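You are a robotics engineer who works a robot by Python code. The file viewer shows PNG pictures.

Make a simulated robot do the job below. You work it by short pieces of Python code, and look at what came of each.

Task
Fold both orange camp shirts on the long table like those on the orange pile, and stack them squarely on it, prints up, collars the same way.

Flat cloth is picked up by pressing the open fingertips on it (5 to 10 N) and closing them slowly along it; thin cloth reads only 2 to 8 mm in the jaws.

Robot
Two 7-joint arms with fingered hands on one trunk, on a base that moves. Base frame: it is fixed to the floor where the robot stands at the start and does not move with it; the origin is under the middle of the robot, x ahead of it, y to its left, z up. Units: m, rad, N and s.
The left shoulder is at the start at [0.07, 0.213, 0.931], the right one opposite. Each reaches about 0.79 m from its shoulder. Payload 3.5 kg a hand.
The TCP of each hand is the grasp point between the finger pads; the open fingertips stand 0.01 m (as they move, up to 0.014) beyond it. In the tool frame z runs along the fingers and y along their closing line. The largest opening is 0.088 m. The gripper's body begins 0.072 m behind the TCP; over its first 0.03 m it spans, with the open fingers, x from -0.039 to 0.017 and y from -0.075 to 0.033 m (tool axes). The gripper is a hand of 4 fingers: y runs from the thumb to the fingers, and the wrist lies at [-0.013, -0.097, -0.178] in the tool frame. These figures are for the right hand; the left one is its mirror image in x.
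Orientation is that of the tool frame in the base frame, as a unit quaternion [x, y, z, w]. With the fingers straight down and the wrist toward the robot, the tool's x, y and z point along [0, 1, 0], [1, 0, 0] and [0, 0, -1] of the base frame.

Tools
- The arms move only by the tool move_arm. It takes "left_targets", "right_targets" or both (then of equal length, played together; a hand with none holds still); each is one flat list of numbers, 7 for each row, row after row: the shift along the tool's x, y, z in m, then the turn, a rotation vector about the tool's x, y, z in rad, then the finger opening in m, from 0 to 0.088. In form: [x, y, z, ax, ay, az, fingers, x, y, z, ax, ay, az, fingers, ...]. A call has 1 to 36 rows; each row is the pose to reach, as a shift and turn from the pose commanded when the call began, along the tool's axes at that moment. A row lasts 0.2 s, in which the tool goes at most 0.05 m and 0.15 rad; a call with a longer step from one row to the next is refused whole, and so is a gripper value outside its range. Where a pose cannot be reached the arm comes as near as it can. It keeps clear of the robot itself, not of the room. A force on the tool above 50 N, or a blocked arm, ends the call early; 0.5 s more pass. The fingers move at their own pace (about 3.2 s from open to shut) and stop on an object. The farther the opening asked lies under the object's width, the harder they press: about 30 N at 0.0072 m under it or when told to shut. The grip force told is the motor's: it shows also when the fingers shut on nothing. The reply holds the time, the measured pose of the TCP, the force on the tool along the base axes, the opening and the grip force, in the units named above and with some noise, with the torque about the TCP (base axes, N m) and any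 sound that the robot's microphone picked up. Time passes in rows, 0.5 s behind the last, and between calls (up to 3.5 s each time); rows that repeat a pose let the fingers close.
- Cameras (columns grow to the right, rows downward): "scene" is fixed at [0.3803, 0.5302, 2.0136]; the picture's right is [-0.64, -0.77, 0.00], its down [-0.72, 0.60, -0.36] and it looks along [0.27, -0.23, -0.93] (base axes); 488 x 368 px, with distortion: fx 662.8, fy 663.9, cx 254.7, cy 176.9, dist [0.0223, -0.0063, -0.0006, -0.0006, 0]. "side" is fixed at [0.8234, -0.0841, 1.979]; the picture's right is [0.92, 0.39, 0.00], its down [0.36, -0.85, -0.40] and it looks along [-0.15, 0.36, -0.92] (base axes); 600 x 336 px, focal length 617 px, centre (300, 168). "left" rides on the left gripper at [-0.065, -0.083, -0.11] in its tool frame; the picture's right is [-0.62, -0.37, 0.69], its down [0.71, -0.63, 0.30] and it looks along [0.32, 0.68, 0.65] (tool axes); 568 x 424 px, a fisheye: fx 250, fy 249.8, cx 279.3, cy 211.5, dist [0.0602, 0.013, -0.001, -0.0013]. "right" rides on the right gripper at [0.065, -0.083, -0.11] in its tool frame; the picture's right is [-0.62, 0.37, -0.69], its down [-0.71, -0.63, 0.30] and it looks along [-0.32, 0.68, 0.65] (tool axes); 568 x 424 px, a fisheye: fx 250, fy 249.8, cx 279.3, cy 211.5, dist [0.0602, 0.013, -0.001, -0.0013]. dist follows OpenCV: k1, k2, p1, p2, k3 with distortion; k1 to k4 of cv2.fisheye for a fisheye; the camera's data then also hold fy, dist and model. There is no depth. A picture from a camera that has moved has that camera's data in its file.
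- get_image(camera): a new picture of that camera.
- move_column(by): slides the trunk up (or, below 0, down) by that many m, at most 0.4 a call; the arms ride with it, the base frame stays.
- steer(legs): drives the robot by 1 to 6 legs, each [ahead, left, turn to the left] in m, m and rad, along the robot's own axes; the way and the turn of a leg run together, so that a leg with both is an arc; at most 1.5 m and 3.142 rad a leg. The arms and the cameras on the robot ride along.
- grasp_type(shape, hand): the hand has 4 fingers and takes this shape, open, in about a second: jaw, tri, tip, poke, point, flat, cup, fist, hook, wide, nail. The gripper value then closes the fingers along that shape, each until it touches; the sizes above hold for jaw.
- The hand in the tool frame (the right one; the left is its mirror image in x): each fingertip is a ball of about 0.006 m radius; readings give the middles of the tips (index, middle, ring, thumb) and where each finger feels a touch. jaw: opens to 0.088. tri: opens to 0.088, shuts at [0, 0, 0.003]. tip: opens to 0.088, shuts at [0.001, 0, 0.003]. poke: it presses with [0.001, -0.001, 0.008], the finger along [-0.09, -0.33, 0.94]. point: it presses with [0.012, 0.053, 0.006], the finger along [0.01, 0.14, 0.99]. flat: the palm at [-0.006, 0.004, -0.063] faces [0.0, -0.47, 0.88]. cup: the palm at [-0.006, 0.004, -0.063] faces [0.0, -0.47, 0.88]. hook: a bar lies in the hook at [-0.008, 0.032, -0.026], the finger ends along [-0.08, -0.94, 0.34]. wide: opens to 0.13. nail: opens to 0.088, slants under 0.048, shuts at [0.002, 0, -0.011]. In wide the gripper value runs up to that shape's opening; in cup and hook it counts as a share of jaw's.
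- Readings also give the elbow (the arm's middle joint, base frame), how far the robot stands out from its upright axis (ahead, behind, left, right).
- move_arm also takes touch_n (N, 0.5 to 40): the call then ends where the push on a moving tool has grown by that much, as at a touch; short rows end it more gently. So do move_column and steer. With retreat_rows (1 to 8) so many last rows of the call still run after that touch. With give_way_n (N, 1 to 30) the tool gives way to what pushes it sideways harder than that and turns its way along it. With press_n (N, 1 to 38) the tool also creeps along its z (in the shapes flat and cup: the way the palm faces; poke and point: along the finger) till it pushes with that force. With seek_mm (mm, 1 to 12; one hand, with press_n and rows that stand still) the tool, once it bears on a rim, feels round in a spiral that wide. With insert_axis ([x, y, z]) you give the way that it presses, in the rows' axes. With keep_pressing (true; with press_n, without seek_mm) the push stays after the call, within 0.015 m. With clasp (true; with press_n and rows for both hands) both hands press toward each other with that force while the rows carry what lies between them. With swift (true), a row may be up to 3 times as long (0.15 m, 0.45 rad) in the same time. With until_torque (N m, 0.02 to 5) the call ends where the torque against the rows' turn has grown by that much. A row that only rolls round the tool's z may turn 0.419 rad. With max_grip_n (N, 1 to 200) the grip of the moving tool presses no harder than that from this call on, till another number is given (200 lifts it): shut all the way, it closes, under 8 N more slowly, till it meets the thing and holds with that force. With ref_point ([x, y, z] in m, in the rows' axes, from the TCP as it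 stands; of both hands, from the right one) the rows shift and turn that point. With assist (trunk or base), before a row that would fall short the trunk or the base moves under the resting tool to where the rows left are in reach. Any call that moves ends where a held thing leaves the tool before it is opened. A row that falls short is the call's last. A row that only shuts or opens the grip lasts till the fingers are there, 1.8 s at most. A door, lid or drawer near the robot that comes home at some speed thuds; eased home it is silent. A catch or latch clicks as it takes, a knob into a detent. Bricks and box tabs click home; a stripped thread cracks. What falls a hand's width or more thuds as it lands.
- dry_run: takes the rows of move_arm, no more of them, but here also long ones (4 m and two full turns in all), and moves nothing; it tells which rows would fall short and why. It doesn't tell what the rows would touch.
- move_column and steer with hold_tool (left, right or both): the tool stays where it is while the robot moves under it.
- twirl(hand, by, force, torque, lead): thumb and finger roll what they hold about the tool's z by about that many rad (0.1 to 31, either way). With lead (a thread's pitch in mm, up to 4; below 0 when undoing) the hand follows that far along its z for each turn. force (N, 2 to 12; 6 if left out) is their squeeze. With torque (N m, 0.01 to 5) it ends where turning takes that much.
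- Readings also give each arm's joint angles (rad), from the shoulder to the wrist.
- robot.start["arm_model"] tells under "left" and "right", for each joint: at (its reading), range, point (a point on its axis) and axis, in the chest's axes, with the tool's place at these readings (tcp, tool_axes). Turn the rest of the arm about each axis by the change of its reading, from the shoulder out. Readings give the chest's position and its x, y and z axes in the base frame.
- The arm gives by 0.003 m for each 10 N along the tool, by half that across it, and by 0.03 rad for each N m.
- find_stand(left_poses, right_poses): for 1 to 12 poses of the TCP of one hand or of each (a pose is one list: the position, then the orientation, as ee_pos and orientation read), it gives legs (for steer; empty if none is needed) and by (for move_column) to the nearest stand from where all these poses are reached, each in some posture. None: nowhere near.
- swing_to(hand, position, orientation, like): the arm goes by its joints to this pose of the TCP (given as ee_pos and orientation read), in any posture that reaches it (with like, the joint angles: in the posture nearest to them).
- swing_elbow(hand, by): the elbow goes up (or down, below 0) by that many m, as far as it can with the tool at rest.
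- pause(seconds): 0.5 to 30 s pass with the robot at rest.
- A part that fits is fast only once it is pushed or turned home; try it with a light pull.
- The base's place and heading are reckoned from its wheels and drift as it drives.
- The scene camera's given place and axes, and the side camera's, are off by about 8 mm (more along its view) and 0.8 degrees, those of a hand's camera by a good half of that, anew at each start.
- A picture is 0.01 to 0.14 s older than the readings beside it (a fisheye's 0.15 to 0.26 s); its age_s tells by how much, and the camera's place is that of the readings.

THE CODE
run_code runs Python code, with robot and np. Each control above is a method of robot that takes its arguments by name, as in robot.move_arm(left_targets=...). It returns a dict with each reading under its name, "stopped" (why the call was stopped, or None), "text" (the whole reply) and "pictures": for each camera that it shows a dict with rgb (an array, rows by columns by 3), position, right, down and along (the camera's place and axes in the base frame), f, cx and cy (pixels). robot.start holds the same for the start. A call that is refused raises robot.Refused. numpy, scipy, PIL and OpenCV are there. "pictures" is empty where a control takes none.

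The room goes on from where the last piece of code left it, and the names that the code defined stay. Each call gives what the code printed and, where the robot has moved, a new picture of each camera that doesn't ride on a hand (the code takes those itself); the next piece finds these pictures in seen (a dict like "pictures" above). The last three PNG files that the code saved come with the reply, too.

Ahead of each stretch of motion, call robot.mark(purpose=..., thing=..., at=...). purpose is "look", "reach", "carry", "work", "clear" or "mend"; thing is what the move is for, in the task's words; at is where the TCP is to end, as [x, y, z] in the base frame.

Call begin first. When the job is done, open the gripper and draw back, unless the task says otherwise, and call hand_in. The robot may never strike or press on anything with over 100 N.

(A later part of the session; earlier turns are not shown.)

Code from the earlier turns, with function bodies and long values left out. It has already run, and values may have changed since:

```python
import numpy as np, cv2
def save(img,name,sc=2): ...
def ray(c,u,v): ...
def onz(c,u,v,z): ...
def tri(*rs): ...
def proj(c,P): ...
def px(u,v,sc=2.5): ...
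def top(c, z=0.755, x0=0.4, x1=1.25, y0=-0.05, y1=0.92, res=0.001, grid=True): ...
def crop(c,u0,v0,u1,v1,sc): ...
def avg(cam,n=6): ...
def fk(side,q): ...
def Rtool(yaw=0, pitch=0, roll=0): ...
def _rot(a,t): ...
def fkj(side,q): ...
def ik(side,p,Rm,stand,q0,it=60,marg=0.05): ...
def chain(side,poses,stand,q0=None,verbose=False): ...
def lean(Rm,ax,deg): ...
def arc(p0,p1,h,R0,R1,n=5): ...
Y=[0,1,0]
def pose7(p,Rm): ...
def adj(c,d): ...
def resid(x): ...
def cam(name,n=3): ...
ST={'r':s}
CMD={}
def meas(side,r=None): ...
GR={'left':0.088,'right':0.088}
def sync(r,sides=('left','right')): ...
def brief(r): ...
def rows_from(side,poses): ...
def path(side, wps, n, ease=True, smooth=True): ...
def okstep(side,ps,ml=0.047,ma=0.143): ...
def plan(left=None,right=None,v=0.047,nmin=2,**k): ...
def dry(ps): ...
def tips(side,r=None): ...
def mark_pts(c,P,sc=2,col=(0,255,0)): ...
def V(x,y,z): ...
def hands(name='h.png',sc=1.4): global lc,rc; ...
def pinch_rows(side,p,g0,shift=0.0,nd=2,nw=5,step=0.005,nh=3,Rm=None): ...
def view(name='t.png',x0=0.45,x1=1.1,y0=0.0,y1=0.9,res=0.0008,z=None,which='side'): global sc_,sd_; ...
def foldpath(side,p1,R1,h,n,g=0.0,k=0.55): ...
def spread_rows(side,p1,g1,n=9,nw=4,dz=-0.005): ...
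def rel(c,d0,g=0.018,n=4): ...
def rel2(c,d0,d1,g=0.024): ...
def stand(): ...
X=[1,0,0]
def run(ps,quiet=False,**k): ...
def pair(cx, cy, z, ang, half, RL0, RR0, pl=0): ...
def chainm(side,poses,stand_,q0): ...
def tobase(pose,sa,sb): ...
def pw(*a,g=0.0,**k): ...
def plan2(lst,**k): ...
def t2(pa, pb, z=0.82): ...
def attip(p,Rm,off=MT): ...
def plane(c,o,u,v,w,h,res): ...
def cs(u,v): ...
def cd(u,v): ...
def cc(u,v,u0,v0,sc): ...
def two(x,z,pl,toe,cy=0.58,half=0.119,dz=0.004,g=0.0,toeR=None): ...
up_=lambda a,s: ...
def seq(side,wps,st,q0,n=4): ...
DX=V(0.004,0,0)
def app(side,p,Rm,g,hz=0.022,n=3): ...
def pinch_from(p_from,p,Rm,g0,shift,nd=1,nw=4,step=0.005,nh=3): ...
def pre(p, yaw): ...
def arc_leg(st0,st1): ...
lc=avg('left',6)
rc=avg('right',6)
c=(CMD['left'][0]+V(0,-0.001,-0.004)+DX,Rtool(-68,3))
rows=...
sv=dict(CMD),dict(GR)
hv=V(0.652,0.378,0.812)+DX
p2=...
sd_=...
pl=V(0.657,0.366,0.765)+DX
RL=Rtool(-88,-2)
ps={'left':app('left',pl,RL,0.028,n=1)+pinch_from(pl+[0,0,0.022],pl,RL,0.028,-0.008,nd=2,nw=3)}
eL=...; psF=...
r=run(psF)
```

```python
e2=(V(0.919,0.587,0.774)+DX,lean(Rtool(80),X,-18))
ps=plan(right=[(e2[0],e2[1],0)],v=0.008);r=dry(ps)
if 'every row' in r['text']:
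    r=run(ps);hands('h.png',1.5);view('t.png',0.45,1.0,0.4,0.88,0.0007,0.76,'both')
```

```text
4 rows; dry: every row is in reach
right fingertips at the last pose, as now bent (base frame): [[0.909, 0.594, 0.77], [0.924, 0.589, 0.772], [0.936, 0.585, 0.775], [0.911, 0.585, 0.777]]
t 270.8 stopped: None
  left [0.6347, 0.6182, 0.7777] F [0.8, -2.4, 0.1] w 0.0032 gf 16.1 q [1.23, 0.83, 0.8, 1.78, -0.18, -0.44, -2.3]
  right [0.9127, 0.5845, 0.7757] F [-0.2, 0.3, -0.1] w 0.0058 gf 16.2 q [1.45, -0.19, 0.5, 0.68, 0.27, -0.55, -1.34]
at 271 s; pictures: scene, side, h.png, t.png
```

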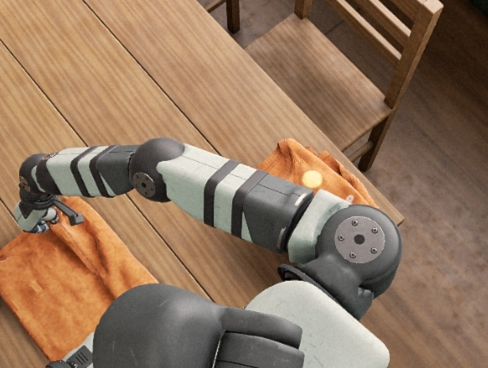

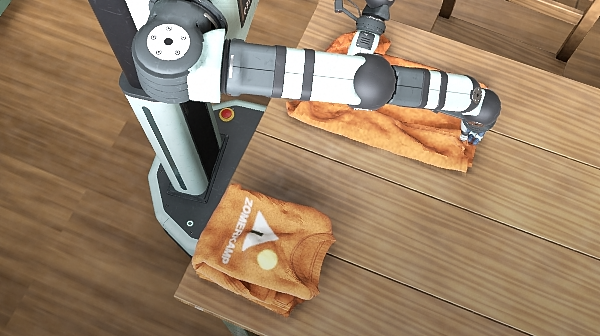

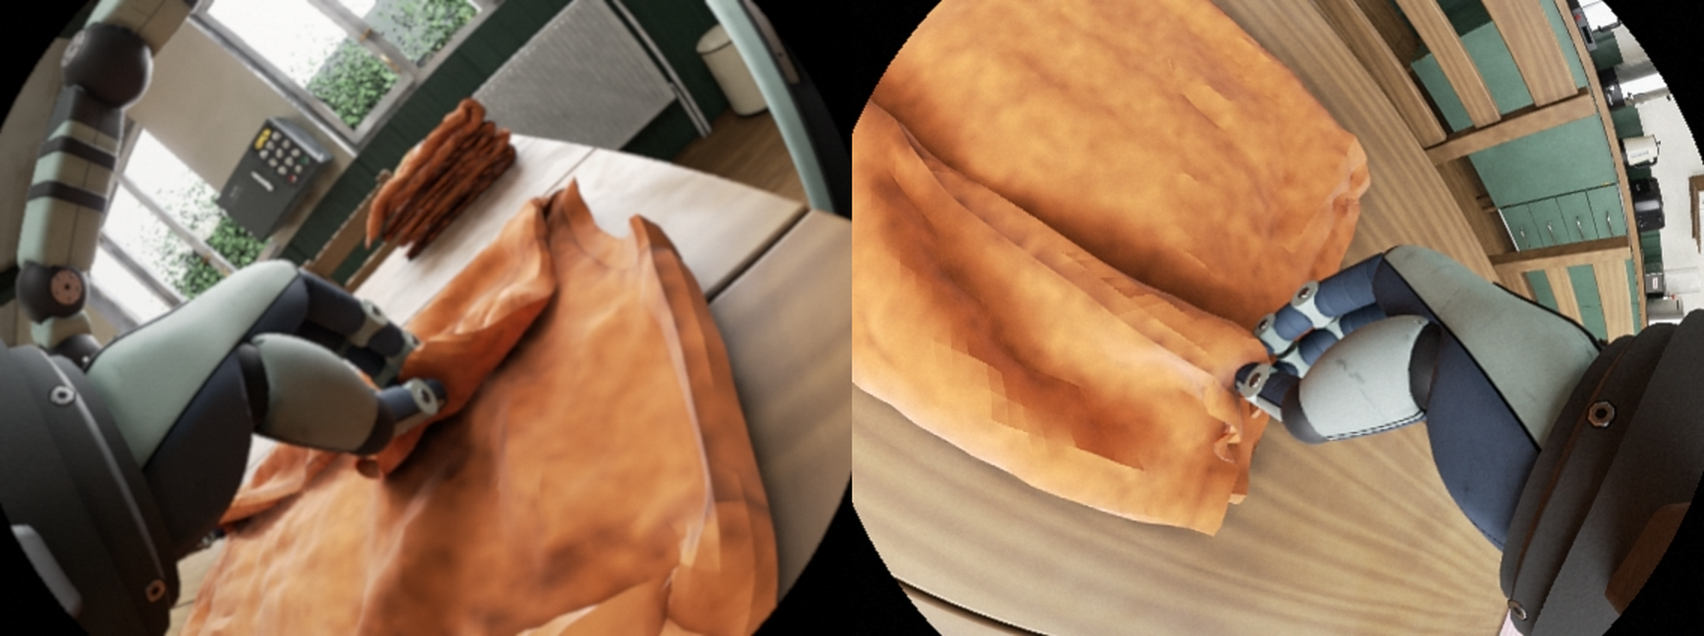

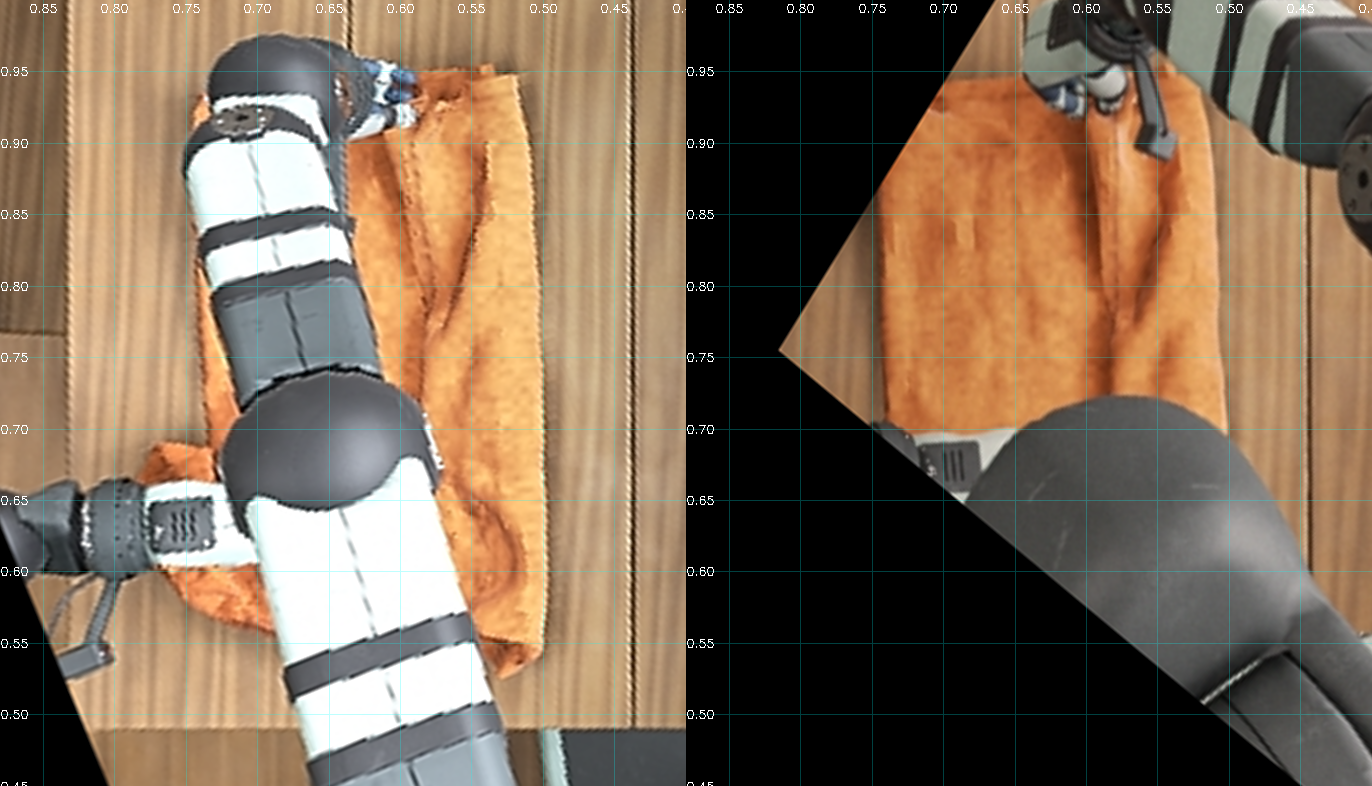

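```python
def release(side,d,g=0.024,lower=0.003):
    p,Rm=CMD[side];p=p+DX-[0,0,lower];d=np.array(d,float)
    return [(p,Rm,0.012),(p+d*0.002,Rm,g),(p+d*0.006+[0,0,0.003],Rm,g),(p+d*0.016+[0,0,0.014],Rm,g),(p+d*0.024+[0,0,0.034],Rm,g)]
def after(rows,wps,**k):
    sv=dict(CMD),dict(GR)
    for sd in rows:CMD[sd]=rows[sd][-1][:2];GR[sd]=rows[sd][-1][2]
    try:p2=plan(**wps,**k)
    finally:CMD.update(sv[0]);GR.update(sv[1])
    return {sd:rows[sd]+p2[sd] for sd in rows}
rows={'left':release('left',[0,1,0]),'right':release('right',[-0.3,1,0])}
hl=V(0.912,0.738,0.818)+DX;hr=V(0.642,0.785,0.822)+DX
ps=after(rows,dict(left=[(V(0.70,0.72,0.85),lean(Rtool(-76),X,-10),0.026,0.3),(V(0.86,0.745,0.845),Rtool(-70),0.028,0.68),(hl,Rtool(-68),0.028,1)],
   right=[(V(0.82,0.565,0.85),Rtool(82),0.026,0.3),(V(0.67,0.63,0.855),Rtool(85),0.028,0.65),(hr,Rtool(88),0.028,1)]),v=0.046)
r=dry(ps)
if 'every row' in r['text']:
    robot.mark(purpose='reach',thing='left sleeve and hem corner of the second orange camp shirt',at=hl.tolist())
    r=run(ps);hands('h.png',1.5);view('t.png',0.45,1.0,0.4,0.88,0.0007,0.76,'both')
    A=dict(x0=0.83,x1=0.98,y0=0.66,y1=0.80,res=0.0003);B=dict(x0=0.56,x1=0.71,y0=0.69,y1=0.83,res=0.0003)
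    save(np.hstack([top(lc,0.76,**A),top(rc,0.763,**B),top(sd_,0.763,**B)]),'m.png',1.2)
```

```text
20 rows; dry: every row is in reach
left fingertips at the last pose, as now bent (base frame): [[0.908, 0.727, 0.814], [0.918, 0.736, 0.816], [0.93, 0.744, 0.818], [0.906, 0.739, 0.817]]
right fingertips at the last pose, as now bent (base frame): [[0.633, 0.795, 0.819], [0.649, 0.792, 0.82], [0.661, 0.789, 0.821], [0.636, 0.785, 0.823]]
t 275.8 stopped: None
  left [0.9084, 0.7373, 0.8177] F [0.3, -0.2, -0.2] w 0.0265 gf 0.2 q [1.48, 0.39, 0.86, 0.88, 0.25, -0.7, -1.92]
  right [0.6393, 0.7862, 0.8218] F [-0.3, 0.1, 0.0] w 0.0282 gf 0.1 q [1.45, -0.33, 1.05, 1.37, 0.47, 0.22, -1.3]
Traceback (most recent call last):
  File "code113", line 19, in <module>
    save(np.hstack([top(lc,0.76,**A),top(rc,0.763,**B),top(sd_,0.763,**B)]),'m.png',1.2)
         ~~~~~~~~~^^^^^^^^^^^^^^^^^^^^^^^^^^^^^^^^^^^^^^^^^^^^^^^^^^^^^^^^^
ValueError: all the input array dimensions except for the concatenation axis must match exactly, but along dimension 0, the array at index 0 has size 501 and the array at index 1 has size 500
at 276 s; pictures: scene, side, h.png, t.png
```

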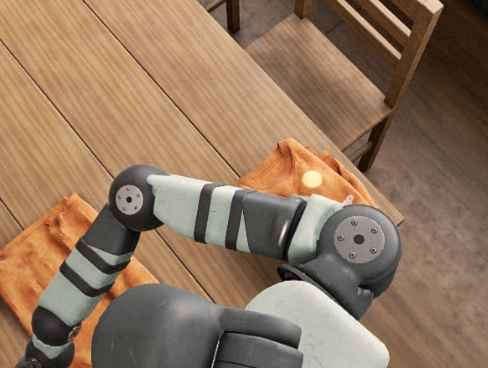

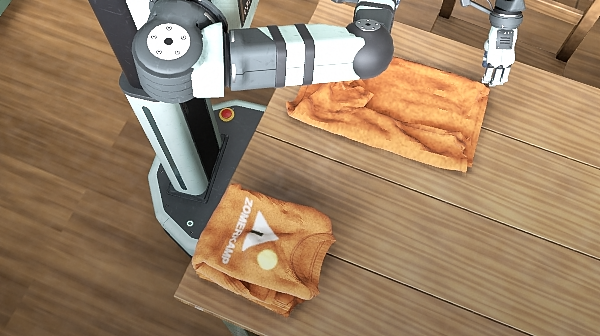

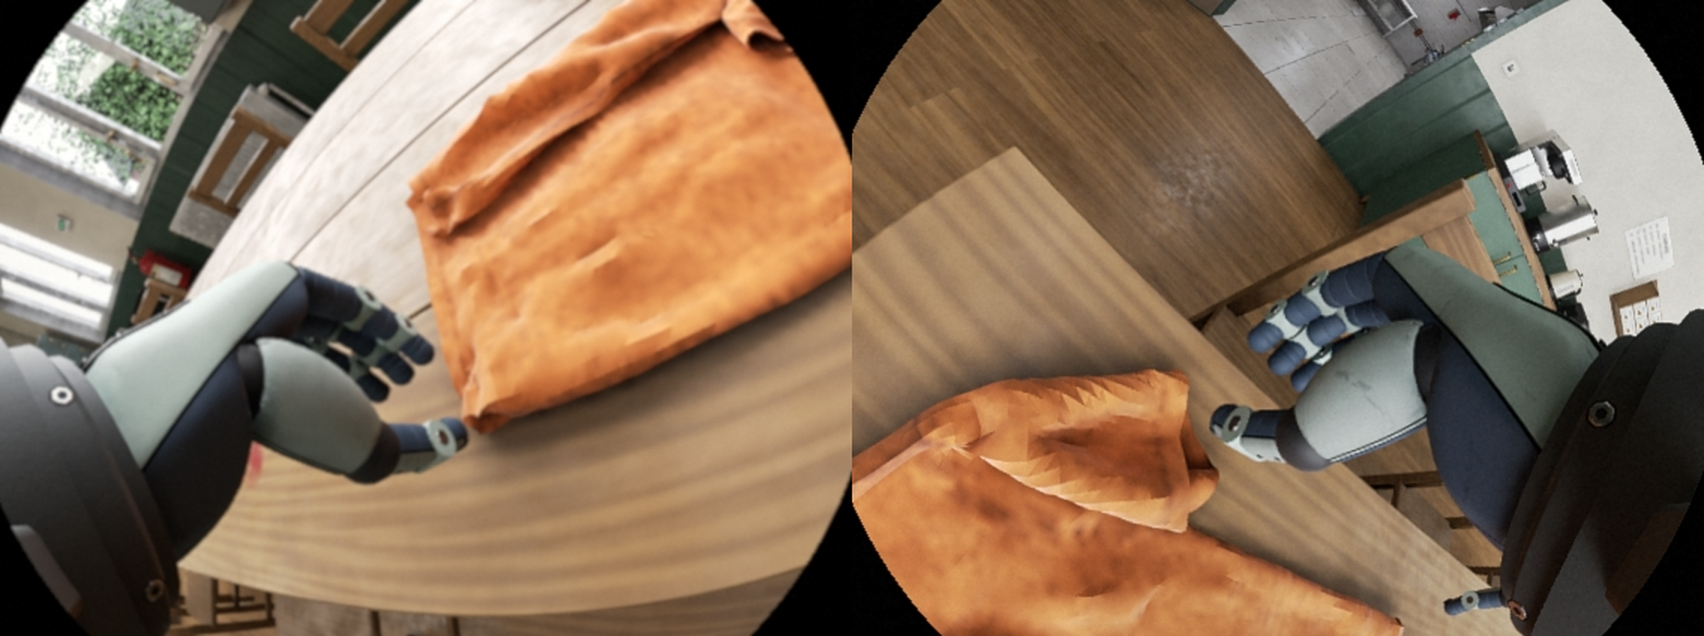

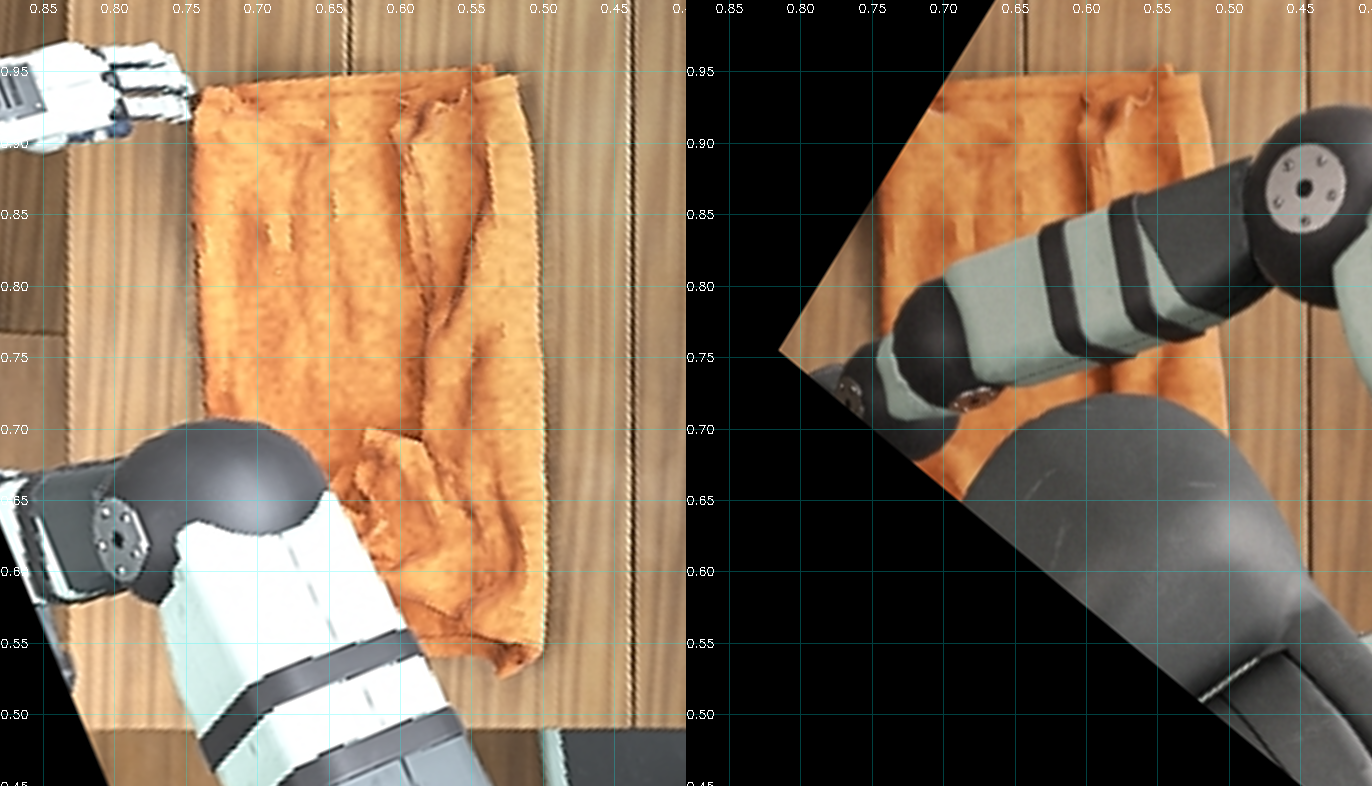

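```python
def hs(ims):
    h=min(i.shape[0] for i in ims);return np.hstack([i[:h] for i in ims])
lc=avg('left',6);rc=avg('right',6);sd_=cam('side',6)
A=dict(x0=0.83,x1=0.98,y0=0.66,y1=0.80,res=0.0003);B=dict(x0=0.55,x1=0.70,y0=0.69,y1=0.83,res=0.0003)
save(hs([top(lc,0.76,**A),top(sd_,0.76,**A),top(rc,0.763,**B)]),'m.png',1.2);print(rc['position'],lc['position'])
```

```text
[0.5718 0.7059 0.9321] [0.8162 0.7898 0.9272]
at 276 s; pictures: m.png
```

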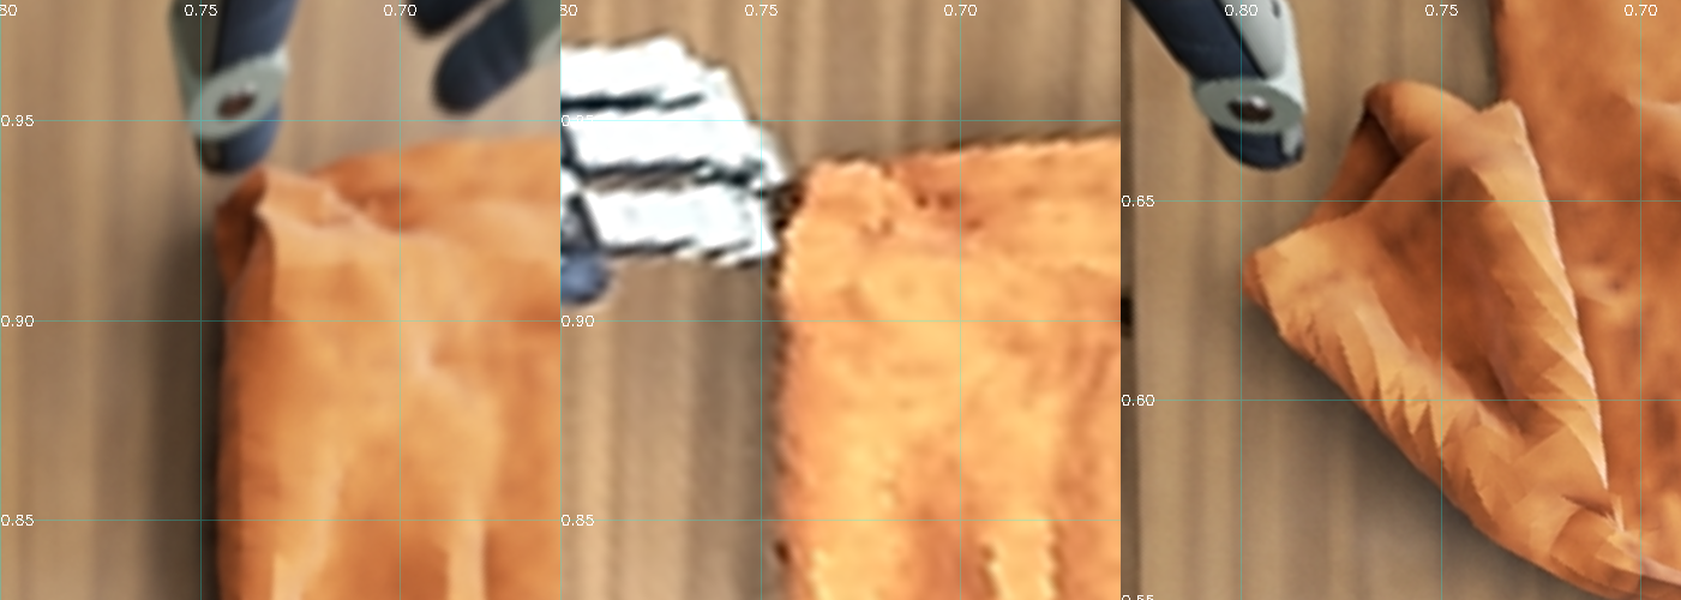

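```python
pl=V(0.905,0.735,0.765)+DX;RL=Rtool(-70,3);pr=V(0.632,0.785,0.766)+DX;RR=Rtool(88,-3)
ps={'left':app('left',pl,RL,0.027,n=1)+pinch_from(pl+[0,0,0.022],pl,RL,0.027,0.006,nd=2,nw=3),'right':app('right',pr,RR,0.028,n=1)+pinch_from(pr+[0,0,0.022],pr,RR,0.028,-0.008,nd=2,nw=3)}
print([okstep(s,ps[s]) for s in ps]);r=dry(ps)
if 'every row' in r['text']:
    r=run(ps,press_n=7,max_grip_n=16)
    eL=(V(0.914,0.634,0.773)+DX,lean(Rtool(-78),X,24));eR=(V(0.637,0.572,0.786)+DX,lean(Rtool(92),X,28))
    psF={'left':foldpath('left',eL[0],eL[1],0.026,12),'right':foldpath('right',eR[0],eR[1],0.058,12)}
    print([okstep(s,psF[s]) for s in psF],[round(float(np.linalg.norm(a[0]-b[0])),3) for a,b in zip(psF['left'],psF['right'])]);r2=dry(psF)
    if 'every row' in r2['text'] and min(r['left_grip_width'],r['right_grip_width'])>0.004:
        robot.mark(purpose='work',thing='second orange camp shirt: fold the left side in',at=eR[0].tolist())
        r=run(psF)
    hands('h.png',1.5);view('t.png',0.45,1.0,0.4,0.88,0.0007,0.762,'both')
```

```text
[True, True]
15 rows; dry: every row is in reach
left fingertips at the last pose, as now bent (base frame): [[0.905, 0.709, 0.763], [0.919, 0.713, 0.763], [0.932, 0.718, 0.766], [0.896, 0.748, 0.761]]
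right fingertips at the last pose, as now bent (base frame): [[0.623, 0.797, 0.762], [0.637, 0.797, 0.762], [0.65, 0.796, 0.764], [0.626, 0.757, 0.765]]
t 279.3 stopped: None
  left [0.9055, 0.7283, 0.759] F [-0.2, 0.5, 9.1] w 0.0056 gf 15.7 q [1.25, 0.26, 0.87, 0.52, 0.1, -0.85, -1.93]
  right [0.6272, 0.7788, 0.7584] F [1.4, 1.3, 8.7] w 0.0078 gf 16.1 q [1.31, -0.4, 0.91, 1.21, 0.38, 0.21, -1.35]
[True, True] [0.282, 0.281, 0.281, 0.28, 0.28, 0.28, 0.281, 0.282, 0.282, 0.283, 0.284, 0.284]
12 rows; dry: every row is in reach
left fingertips at the last pose, as now bent (base frame): [[0.905, 0.627, 0.767], [0.918, 0.631, 0.77], [0.931, 0.635, 0.773], [0.906, 0.638, 0.774]]
right fingertips at the last pose, as now bent (base frame): [[0.628, 0.58, 0.786], [0.642, 0.578, 0.787], [0.656, 0.576, 0.788], [0.632, 0.567, 0.783]]
t 283.0 stopped: None
  left [0.9079, 0.633, 0.7733] F [0.3, 0.7, -0.8] w 0.0024 gf 16.1 q [1.44, -0.13, 0.58, 0.66, 0.44, -0.6, -1.81]
  right [0.633, 0.5694, 0.7843] F [-0.1, 0.6, 0.1] w 0.0058 gf 17.1 q [1.23, 0.5, 0.63, 1.89, -0.56, 0.06, -2.2]
at 283 s; pictures: scene, side, h.png, t.png
```

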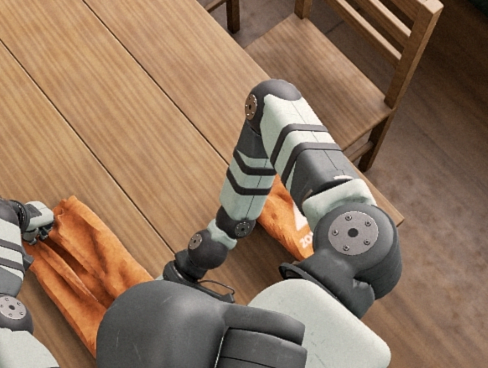

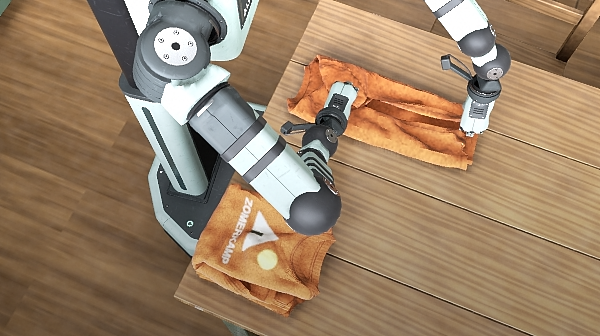

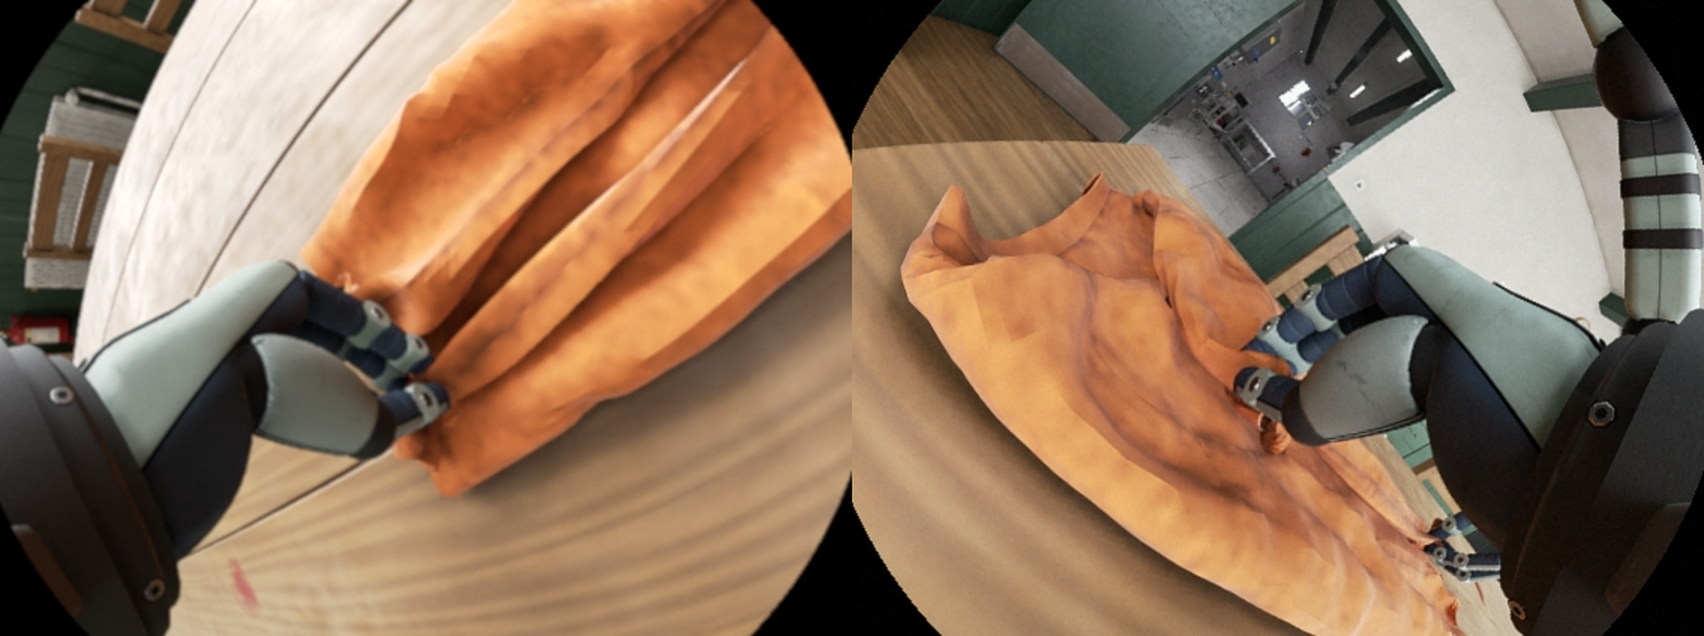

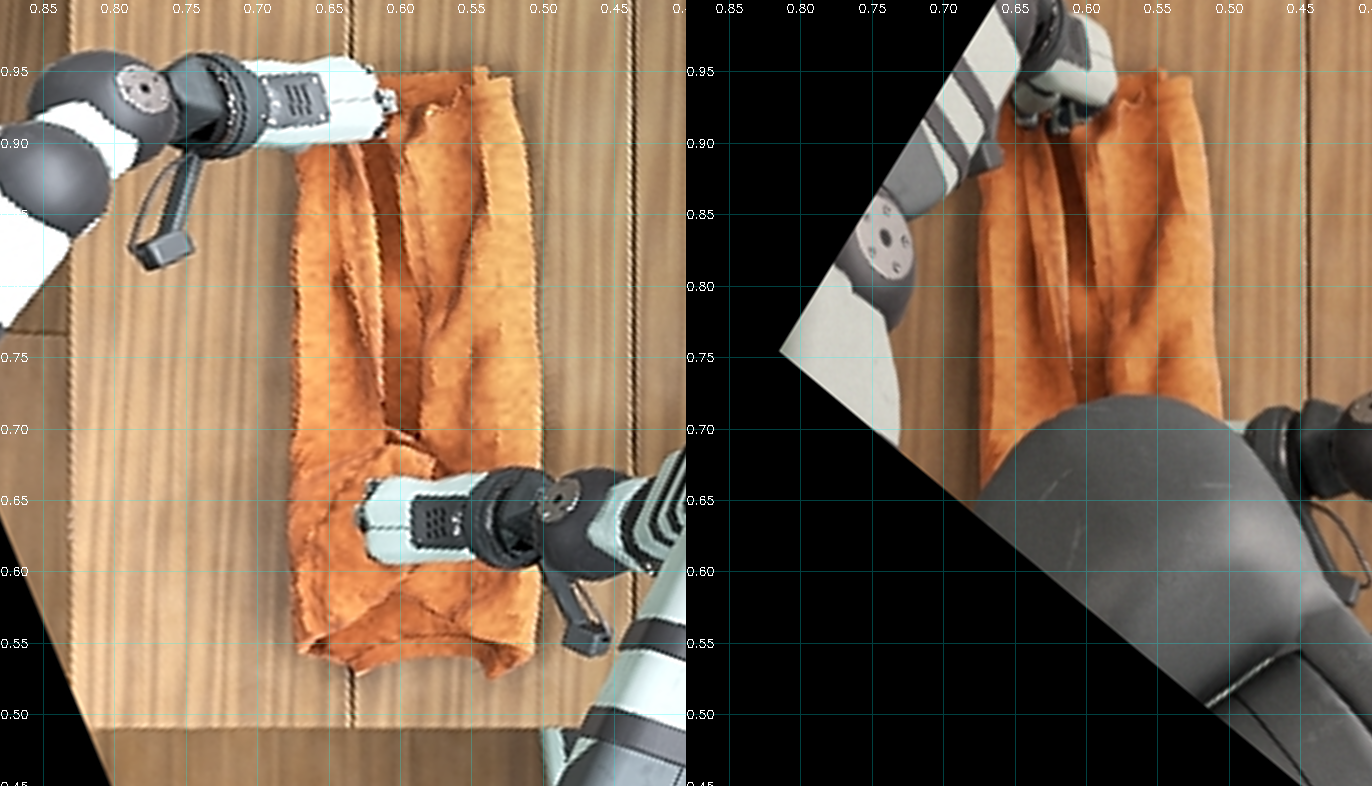

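```python
ql=np.array(ST['r']['left_joint angles']);qr=np.array(ST['r']['right_joint angles'])
def HR(side,toe,pl=0,out=0):
    s=1 if side=='left' else -1
    return lean(lean(Rtool(-s*toe),X,-s*out),Y,-pl)
print(HR('left',0,0,12)[:,2],HR('left',0,20,0)[:,2])
for st in [(0.27,0.58,0,1.21),(0.27,0.58,0,1.15),(0.27,0.58,0,1.10),(0.25,0.59,0,1.12),(0.25,0.59,0,1.06),(0.29,0.55,4,1.14)]:
  for toe,out in((25,0),(15,10)):
    o=[]
    for sd,y,q in(('left',0.65,ql),('right',0.54,qr)):
        o.append(seq(sd,[((0.8,y,0.86),HR(sd,toe,0,out)),((0.93,y,0.76),HR(sd,toe,-3,out))],st,q))
        o.append(seq(sd,[((0.8,y,0.86),HR(sd,toe,0,out)),((0.93,y,0.76),HR(sd,toe,-3,out)),((0.75,y,0.89),HR(sd,toe,10,out)),((0.575,y,0.79),HR(sd,toe,22,out)),((0.56,y,0.81),HR(sd,toe,12,out)),((0.56,y,0.765),HR(sd,toe,8,out)),((0.62,y,0.88),HR(sd,toe,8,out)),((0.72,y,1.08),HR(sd,toe,15,out))],st,q))
    print(st,toe,out,' '.join('%.3f/%.2f'%(k[0],k[1]) for k in o))
```

```text
[ 0.         -0.20791169 -0.9781476 ] [ 0.34202014  0.         -0.93969262]
(0.27, 0.58, 0, 1.21) 25 0 0.000/0.17 0.036/0.05 0.004/0.16 0.021/0.05
(0.27, 0.58, 0, 1.21) 15 10 0.000/0.34 0.022/0.05 0.000/0.17 0.007/0.05
(0.27, 0.58, 0, 1.15) 25 0 0.000/0.40 0.056/0.05 0.000/0.38 0.064/0.05
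(0.27, 0.58, 0, 1.15) 15 10 0.000/0.43 0.041/0.05 0.000/0.47 0.036/0.05
(0.27, 0.58, 0, 1.1) 25 0 0.000/0.44 0.067/0.05 0.000/0.42 0.065/0.05
(0.27, 0.58, 0, 1.1) 15 10 0.000/0.47 0.058/0.05 0.000/0.46 0.074/0.05
(0.25, 0.59, 0, 1.12) 25 0 0.000/0.31 0.065/0.05 0.000/0.35 0.053/0.05
(0.25, 0.59, 0, 1.12) 15 10 0.000/0.33 0.029/0.05 0.000/0.45 0.057/0.05
(0.25, 0.59, 0, 1.06) 25 0 0.000/0.35 0.062/0.05 0.000/0.40 0.054/0.05
(0.25, 0.59, 0, 1.06) 15 10 0.000/0.37 0.068/0.05 0.000/0.48 0.062/0.05
(0.29, 0.55, 4, 1.14) 25 0 0.000/0.43 0.040/0.05 0.000/0.43 0.084/0.05
(0.29, 0.55, 4, 1.14) 15 10 0.000/0.46 0.055/0.05 0.000/0.43 0.093/0.05
at 283 s; pictures: none, as the robot has not moved
```

```python
stA=stand()
for toe,out in((25,0),(15,10),(18,6)):
  for back in (0.15,0.19):
    o=[]
    stB=(stA[0]-back,)+tuple(stA[1:])
    for sd,y,q in(('left',0.65,ql),('right',0.54,qr)):
        k=seq(sd,[((0.8,y,0.86),HR(sd,toe,0,out)),((0.93,y,0.76),HR(sd,toe,-3,out)),((0.86,y,0.86),HR(sd,toe,8,out))],stA,q);o.append(k)
        W=[((0.86-back,y,0.86),HR(sd,toe,8,out)),((0.62,y,0.84),HR(sd,toe,15,out)),((0.575,y,0.79),HR(sd,toe,22,out)),((0.56,y,0.81),HR(sd,toe,12,out)),((0.56,y,0.765),HR(sd,toe,8,out)),((0.62,y,0.88),HR(sd,toe,8,out)),((0.68,y,1.0),HR(sd,toe,10,out)),((0.66,y,1.1),HR(sd,toe,15,out))]
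        P=[(a*(1-t)+np.array(b[0])*t,b[1]) for a,b in zip([np.array(w[0]) for w in W[:-1]],W[1:]) for t in (0.33,0.66,1)]
        o.append(chainm(sd,P,stB,k[2]))
    print(toe,out,back,' '.join('%.3f/%.2f'%(k[0],k[1]) for k in o))
```

```text
25 0 0.15 0.000/0.52 0.000/0.28 0.000/0.44 0.000/0.05
25 0 0.19 0.000/0.52 0.000/0.44 0.000/0.44 0.000/0.05
15 10 0.15 0.000/0.55 0.000/0.25 0.000/0.43 0.000/0.05
15 10 0.19 0.000/0.55 0.000/0.41 0.000/0.43 0.000/0.05
18 6 0.15 0.000/0.54 0.000/0.25 0.000/0.44 0.001/0.05
18 6 0.19 0.000/0.54 0.000/0.42 0.000/0.44 0.000/0.05
at 283 s; pictures: none, as the robot has not moved
```

```python
rows={'left':release('left',[0,-0.7,0]),'right':release('right',[0,-1,0])}
hl=V(0.925,0.656,0.822)+DX;hr=V(0.928,0.533,0.822)+DX
ps=after(rows,dict(left=[(V(0.915,0.64,0.83),lean(Rtool(-60),X,8),0.03,0.35),(hl,HR('left',20,0,7),0.036,1)],
   right=[(V(0.68,0.52,0.85),lean(Rtool(72),X,10),0.028,0.3),(V(0.86,0.515,0.85),HR('right',35,0,5),0.034,0.75),(hr,HR('right',20,0,7),0.036,1)]),v=0.046)
r=dry(ps)
if 'every row' in r['text']:
    robot.mark(purpose='reach',thing='hem of the second orange camp shirt',at=hl.tolist())
    r=run(ps);hands('h.png',1.5);view('t.png',0.45,1.0,0.4,0.8,0.0006,0.765,'both')
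    A=dict(x0=0.83,x1=0.98,y0=0.49,y1=0.71,res=0.0003)
    save(hs([top(lc,0.762,**A),top(rc,0.762,**A)]),'m.png',1.2)
```

```text
18 rows; dry: every row is in reach
left fingertips at the last pose, as now bent (base frame): [[0.925, 0.65, 0.82], [0.927, 0.664, 0.819], [0.929, 0.678, 0.819], [0.916, 0.657, 0.821]]
right fingertips at the last pose, as now bent (base frame): [[0.932, 0.541, 0.82], [0.935, 0.529, 0.819], [0.936, 0.514, 0.82], [0.922, 0.534, 0.822]]
t 287.9 stopped: None
  left [0.92, 0.6569, 0.8217] F [0.5, -0.8, -0.1] w 0.036 gf 0.0 q [1.46, 0.43, 1.06, 1.31, 0.34, 0.14, -1.17]
  right [0.924, 0.5343, 0.8226] F [-0.1, 0.2, 0.0] w 0.0343 gf 0.1 q [1.58, 0.29, 0.87, 1.45, 0.41, 0.43, -0.62]
at 288 s; pictures: scene, side, h.png, t.png, m.png
```

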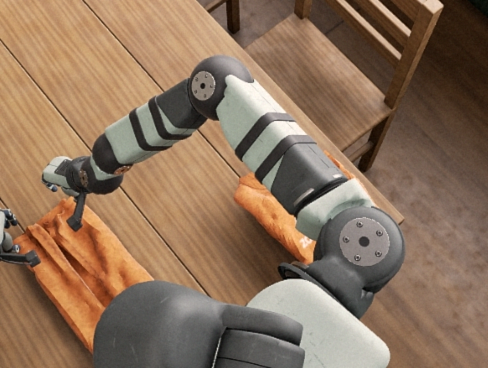

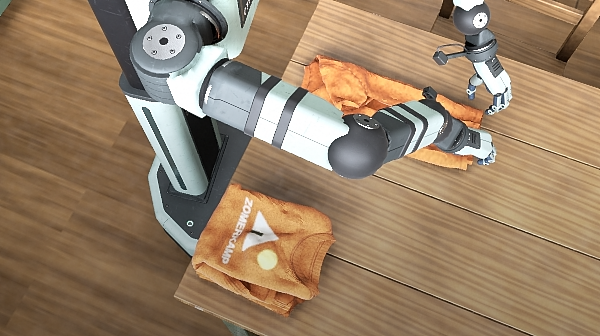

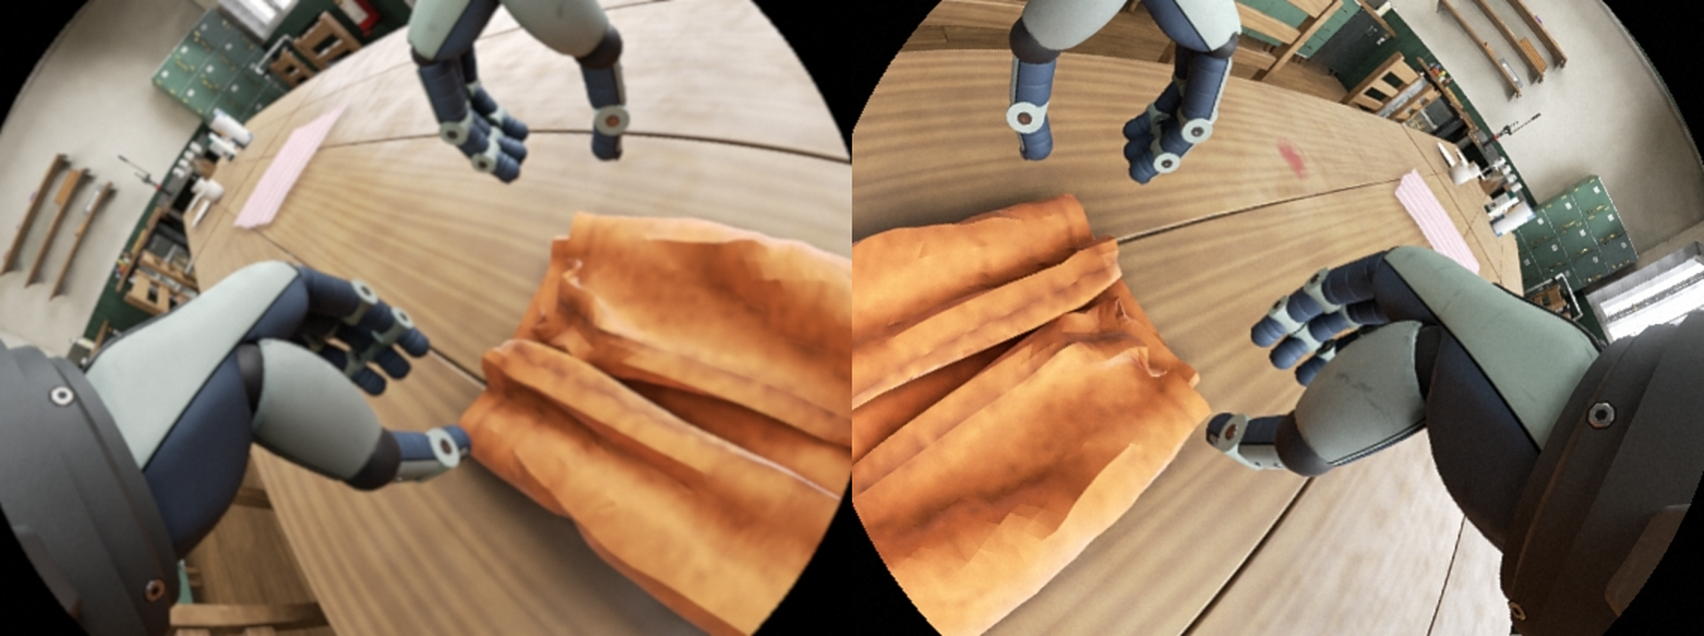

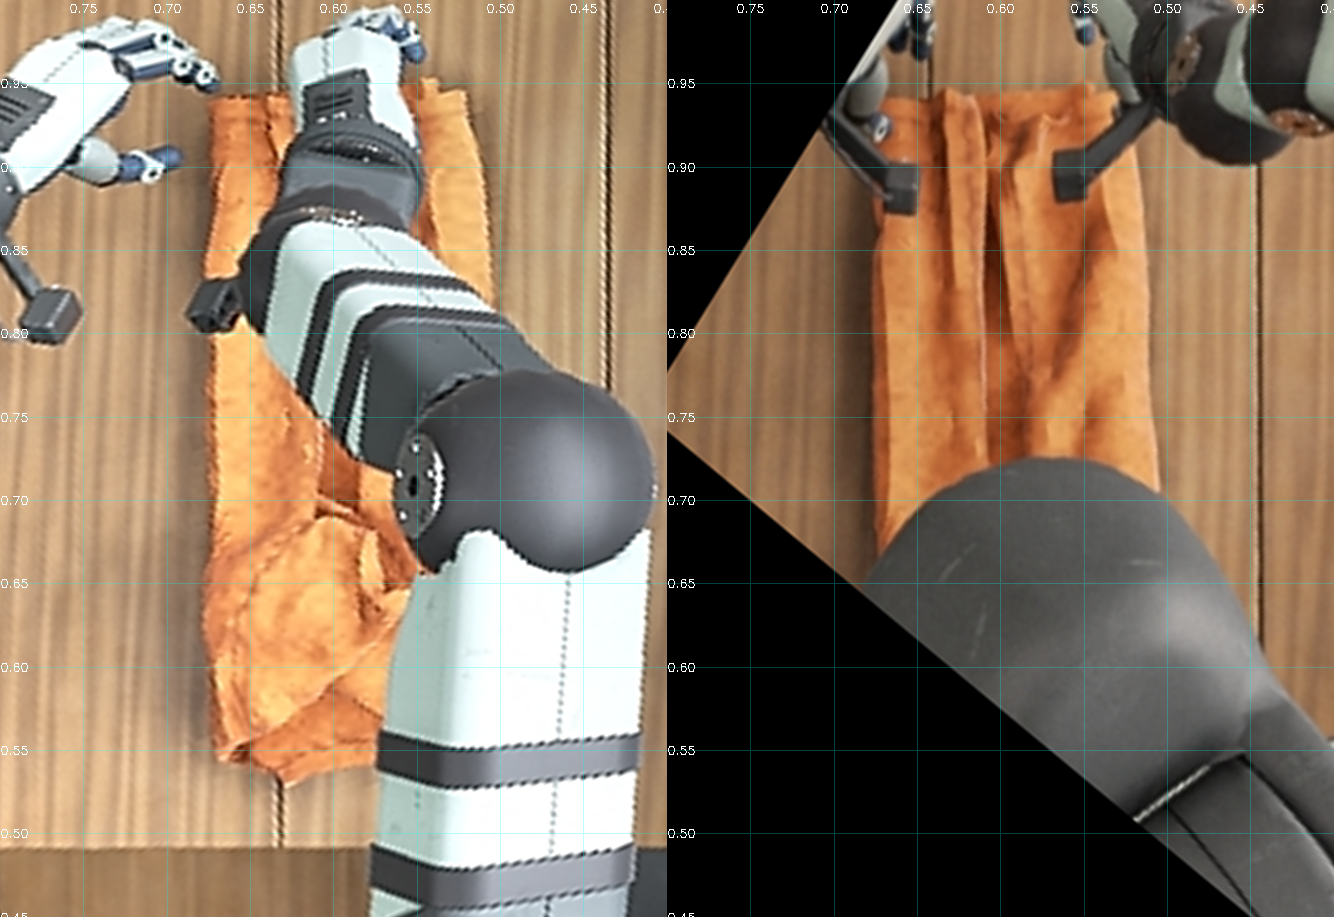

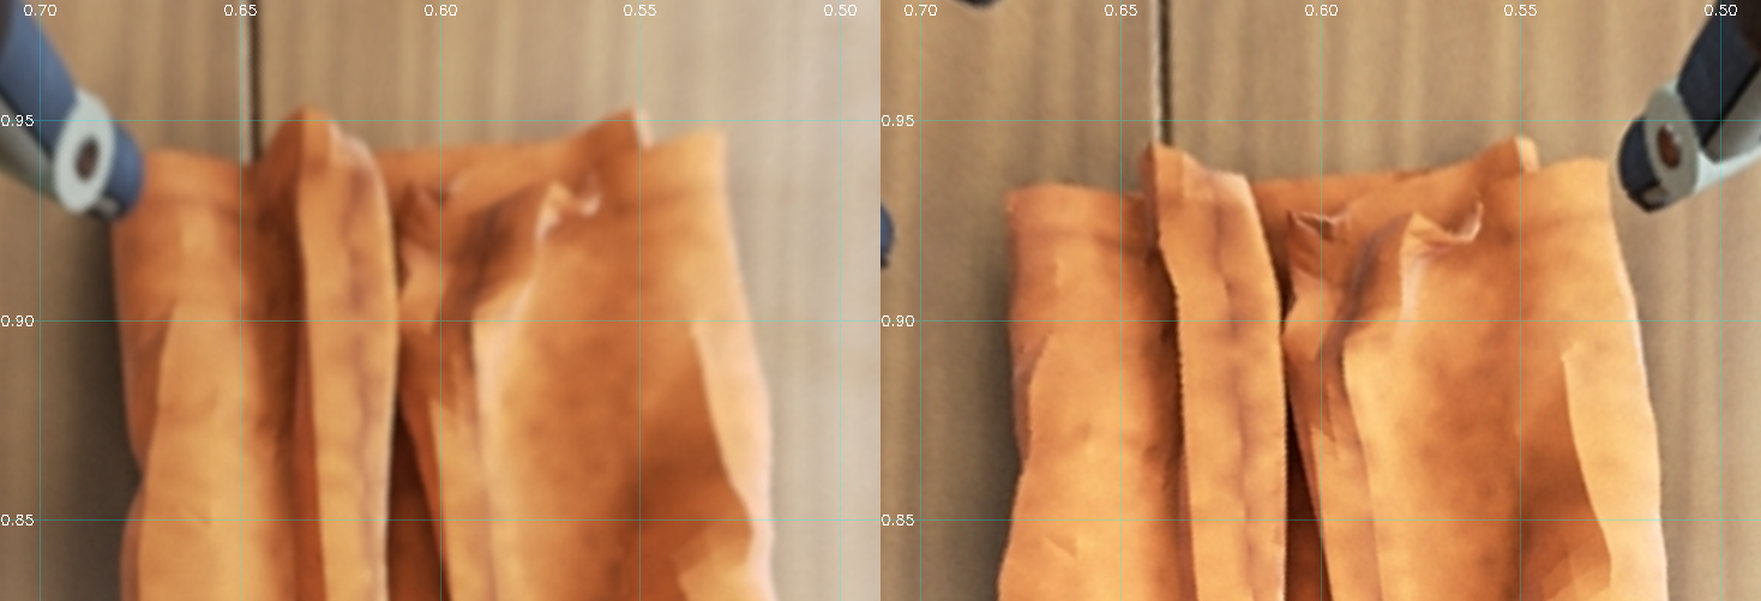

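```python
pl=V(0.928,0.659,0.768)+DX;RL=HR('left',14,-6,5);pr=V(0.925,0.547,0.768)+DX;RR=HR('right',17,-6,5)
ps={'left':app('left',pl,RL,0.032,n=1)+pinch_from(pl+[0,0,0.022],pl,RL,0.032,-0.009,nd=2,nw=3),'right':app('right',pr,RR,0.032,n=1)+pinch_from(pr+[0,0,0.022],pr,RR,0.032,-0.009,nd=2,nw=3)}
print([okstep(s,ps[s]) for s in ps]);r=dry(ps)
if 'every row' in r['text'] and all(okstep(s,ps[s]) for s in ps):
    r=run(ps,press_n=7,max_grip_n=16)
    if min(r['left_grip_width'],r['right_grip_width'])>0.004:
        yl,yr=CMD['left'][0][1],CMD['right'][0][1]
        ps=plan(left=[(V(0.912,yl,0.785),HR('left',14,0,5),0),(V(0.855,yl-0.003,0.845),HR('left',14,10,5),0)],right=[(V(0.91,yr,0.785),HR('right',17,0,5),0),(V(0.853,yr-0.003,0.845),HR('right',17,10,5),0)],v=0.03)
        r2=dry(ps)
        if 'every row' in r2['text']:
            robot.mark(purpose='work',thing='second orange camp shirt: fold it in half',at=[0.575,0.65,0.79]);r=run(ps)
    hands('h.png',1.5);view('t.png',0.45,1.0,0.4,0.8,0.0006,0.765,'both')
```

```text
[False, True]
16 rows; dry: every row is in reach
left fingertips at the last pose, as now bent (base frame): [[0.937, 0.651, 0.764], [0.94, 0.665, 0.762], [0.944, 0.679, 0.764], [0.892, 0.669, 0.768]]
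right fingertips at the last pose, as now bent (base frame): [[0.933, 0.557, 0.764], [0.937, 0.544, 0.762], [0.942, 0.53, 0.764], [0.889, 0.538, 0.767]]
at 288 s; pictures: scene, side
```

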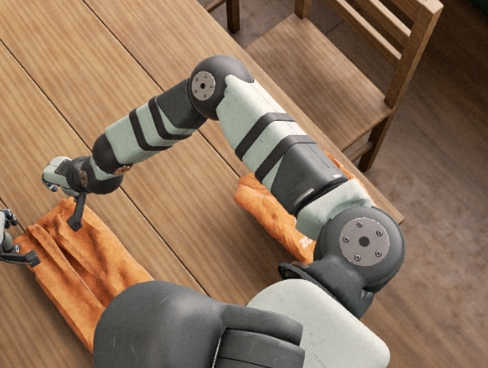

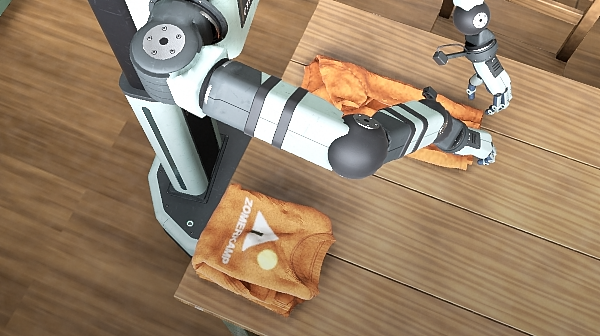

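```python
ps={'left':app('left',pl,RL,0.032,n=2)+pinch_from(pl+[0,0,0.022],pl,RL,0.032,-0.009,nd=2,nw=3),'right':app('right',pr,RR,0.032,n=2)+pinch_from(pr+[0,0,0.022],pr,RR,0.032,-0.009,nd=2,nw=3)}
print([okstep(s,ps[s]) for s in ps]);r=dry(ps)
if 'every row' in r['text'] and all(okstep(s,ps[s]) for s in ps):
    r=run(ps,press_n=7,max_grip_n=16)
    if min(r['left_grip_width'],r['right_grip_width'])>0.004:
        yl,yr=CMD['left'][0][1],CMD['right'][0][1]
        ps=plan(left=[(V(0.912,yl,0.785),HR('left',14,0,5),0),(V(0.855,yl-0.003,0.845),HR('left',14,10,5),0)],right=[(V(0.91,yr,0.785),HR('right',17,0,5),0),(V(0.853,yr-0.003,0.845),HR('right',17,10,5),0)],v=0.03)
        r2=dry(ps)
        if 'every row' in r2['text']:
            robot.mark(purpose='work',thing='second orange camp shirt: fold it in half',at=[0.575,0.65,0.79]);r=run(ps)
    hands('h.png',1.5);view('t.png',0.45,1.0,0.4,0.8,0.0006,0.765,'both')
```

```text
[True, True]
17 rows; dry: every row is in reach
left fingertips at the last pose, as now bent (base frame): [[0.937, 0.651, 0.764], [0.94, 0.665, 0.762], [0.944, 0.679, 0.764], [0.892, 0.669, 0.768]]
right fingertips at the last pose, as now bent (base frame): [[0.933, 0.557, 0.764], [0.937, 0.544, 0.762], [0.942, 0.53, 0.764], [0.889, 0.538, 0.767]]
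t 291.8 stopped: None
  left [0.9165, 0.6596, 0.7605] F [2.0, -1.9, 6.9] w 0.009 gf 16.3 q [1.35, 0.29, 1.03, 1.07, 0.38, 0.1, -1.07]
  right [0.913, 0.5474, 0.7595] F [1.0, 0.7, 7.1] w 0.0078 gf 16.0 q [1.43, 0.14, 0.86, 1.19, 0.44, 0.32, -0.57]
5 rows; dry: every row is in reach
left fingertips at the last pose, as now bent (base frame): [[0.858, 0.652, 0.842], [0.861, 0.664, 0.842], [0.859, 0.679, 0.843], [0.845, 0.657, 0.842]]
right fingertips at the last pose, as now bent (base frame): [[0.855, 0.552, 0.842], [0.859, 0.537, 0.843], [0.859, 0.523, 0.843], [0.844, 0.544, 0.843]]
t 293.6 stopped: None
  left [0.8485, 0.6585, 0.8428] F [0.7, -0.5, -0.5] w 0.007 gf 6.7 q [1.51, 0.64, 0.97, 1.83, 0.16, 0.65, -1.18]
  right [0.8474, 0.5437, 0.8434] F [-0.1, 0.8, 0.0] w 0.0058 gf 16.1 q [1.61, 0.25, 0.91, 1.83, 0.64, 0.93, -0.34]
at 294 s; pictures: scene, side, h.png, t.png
```

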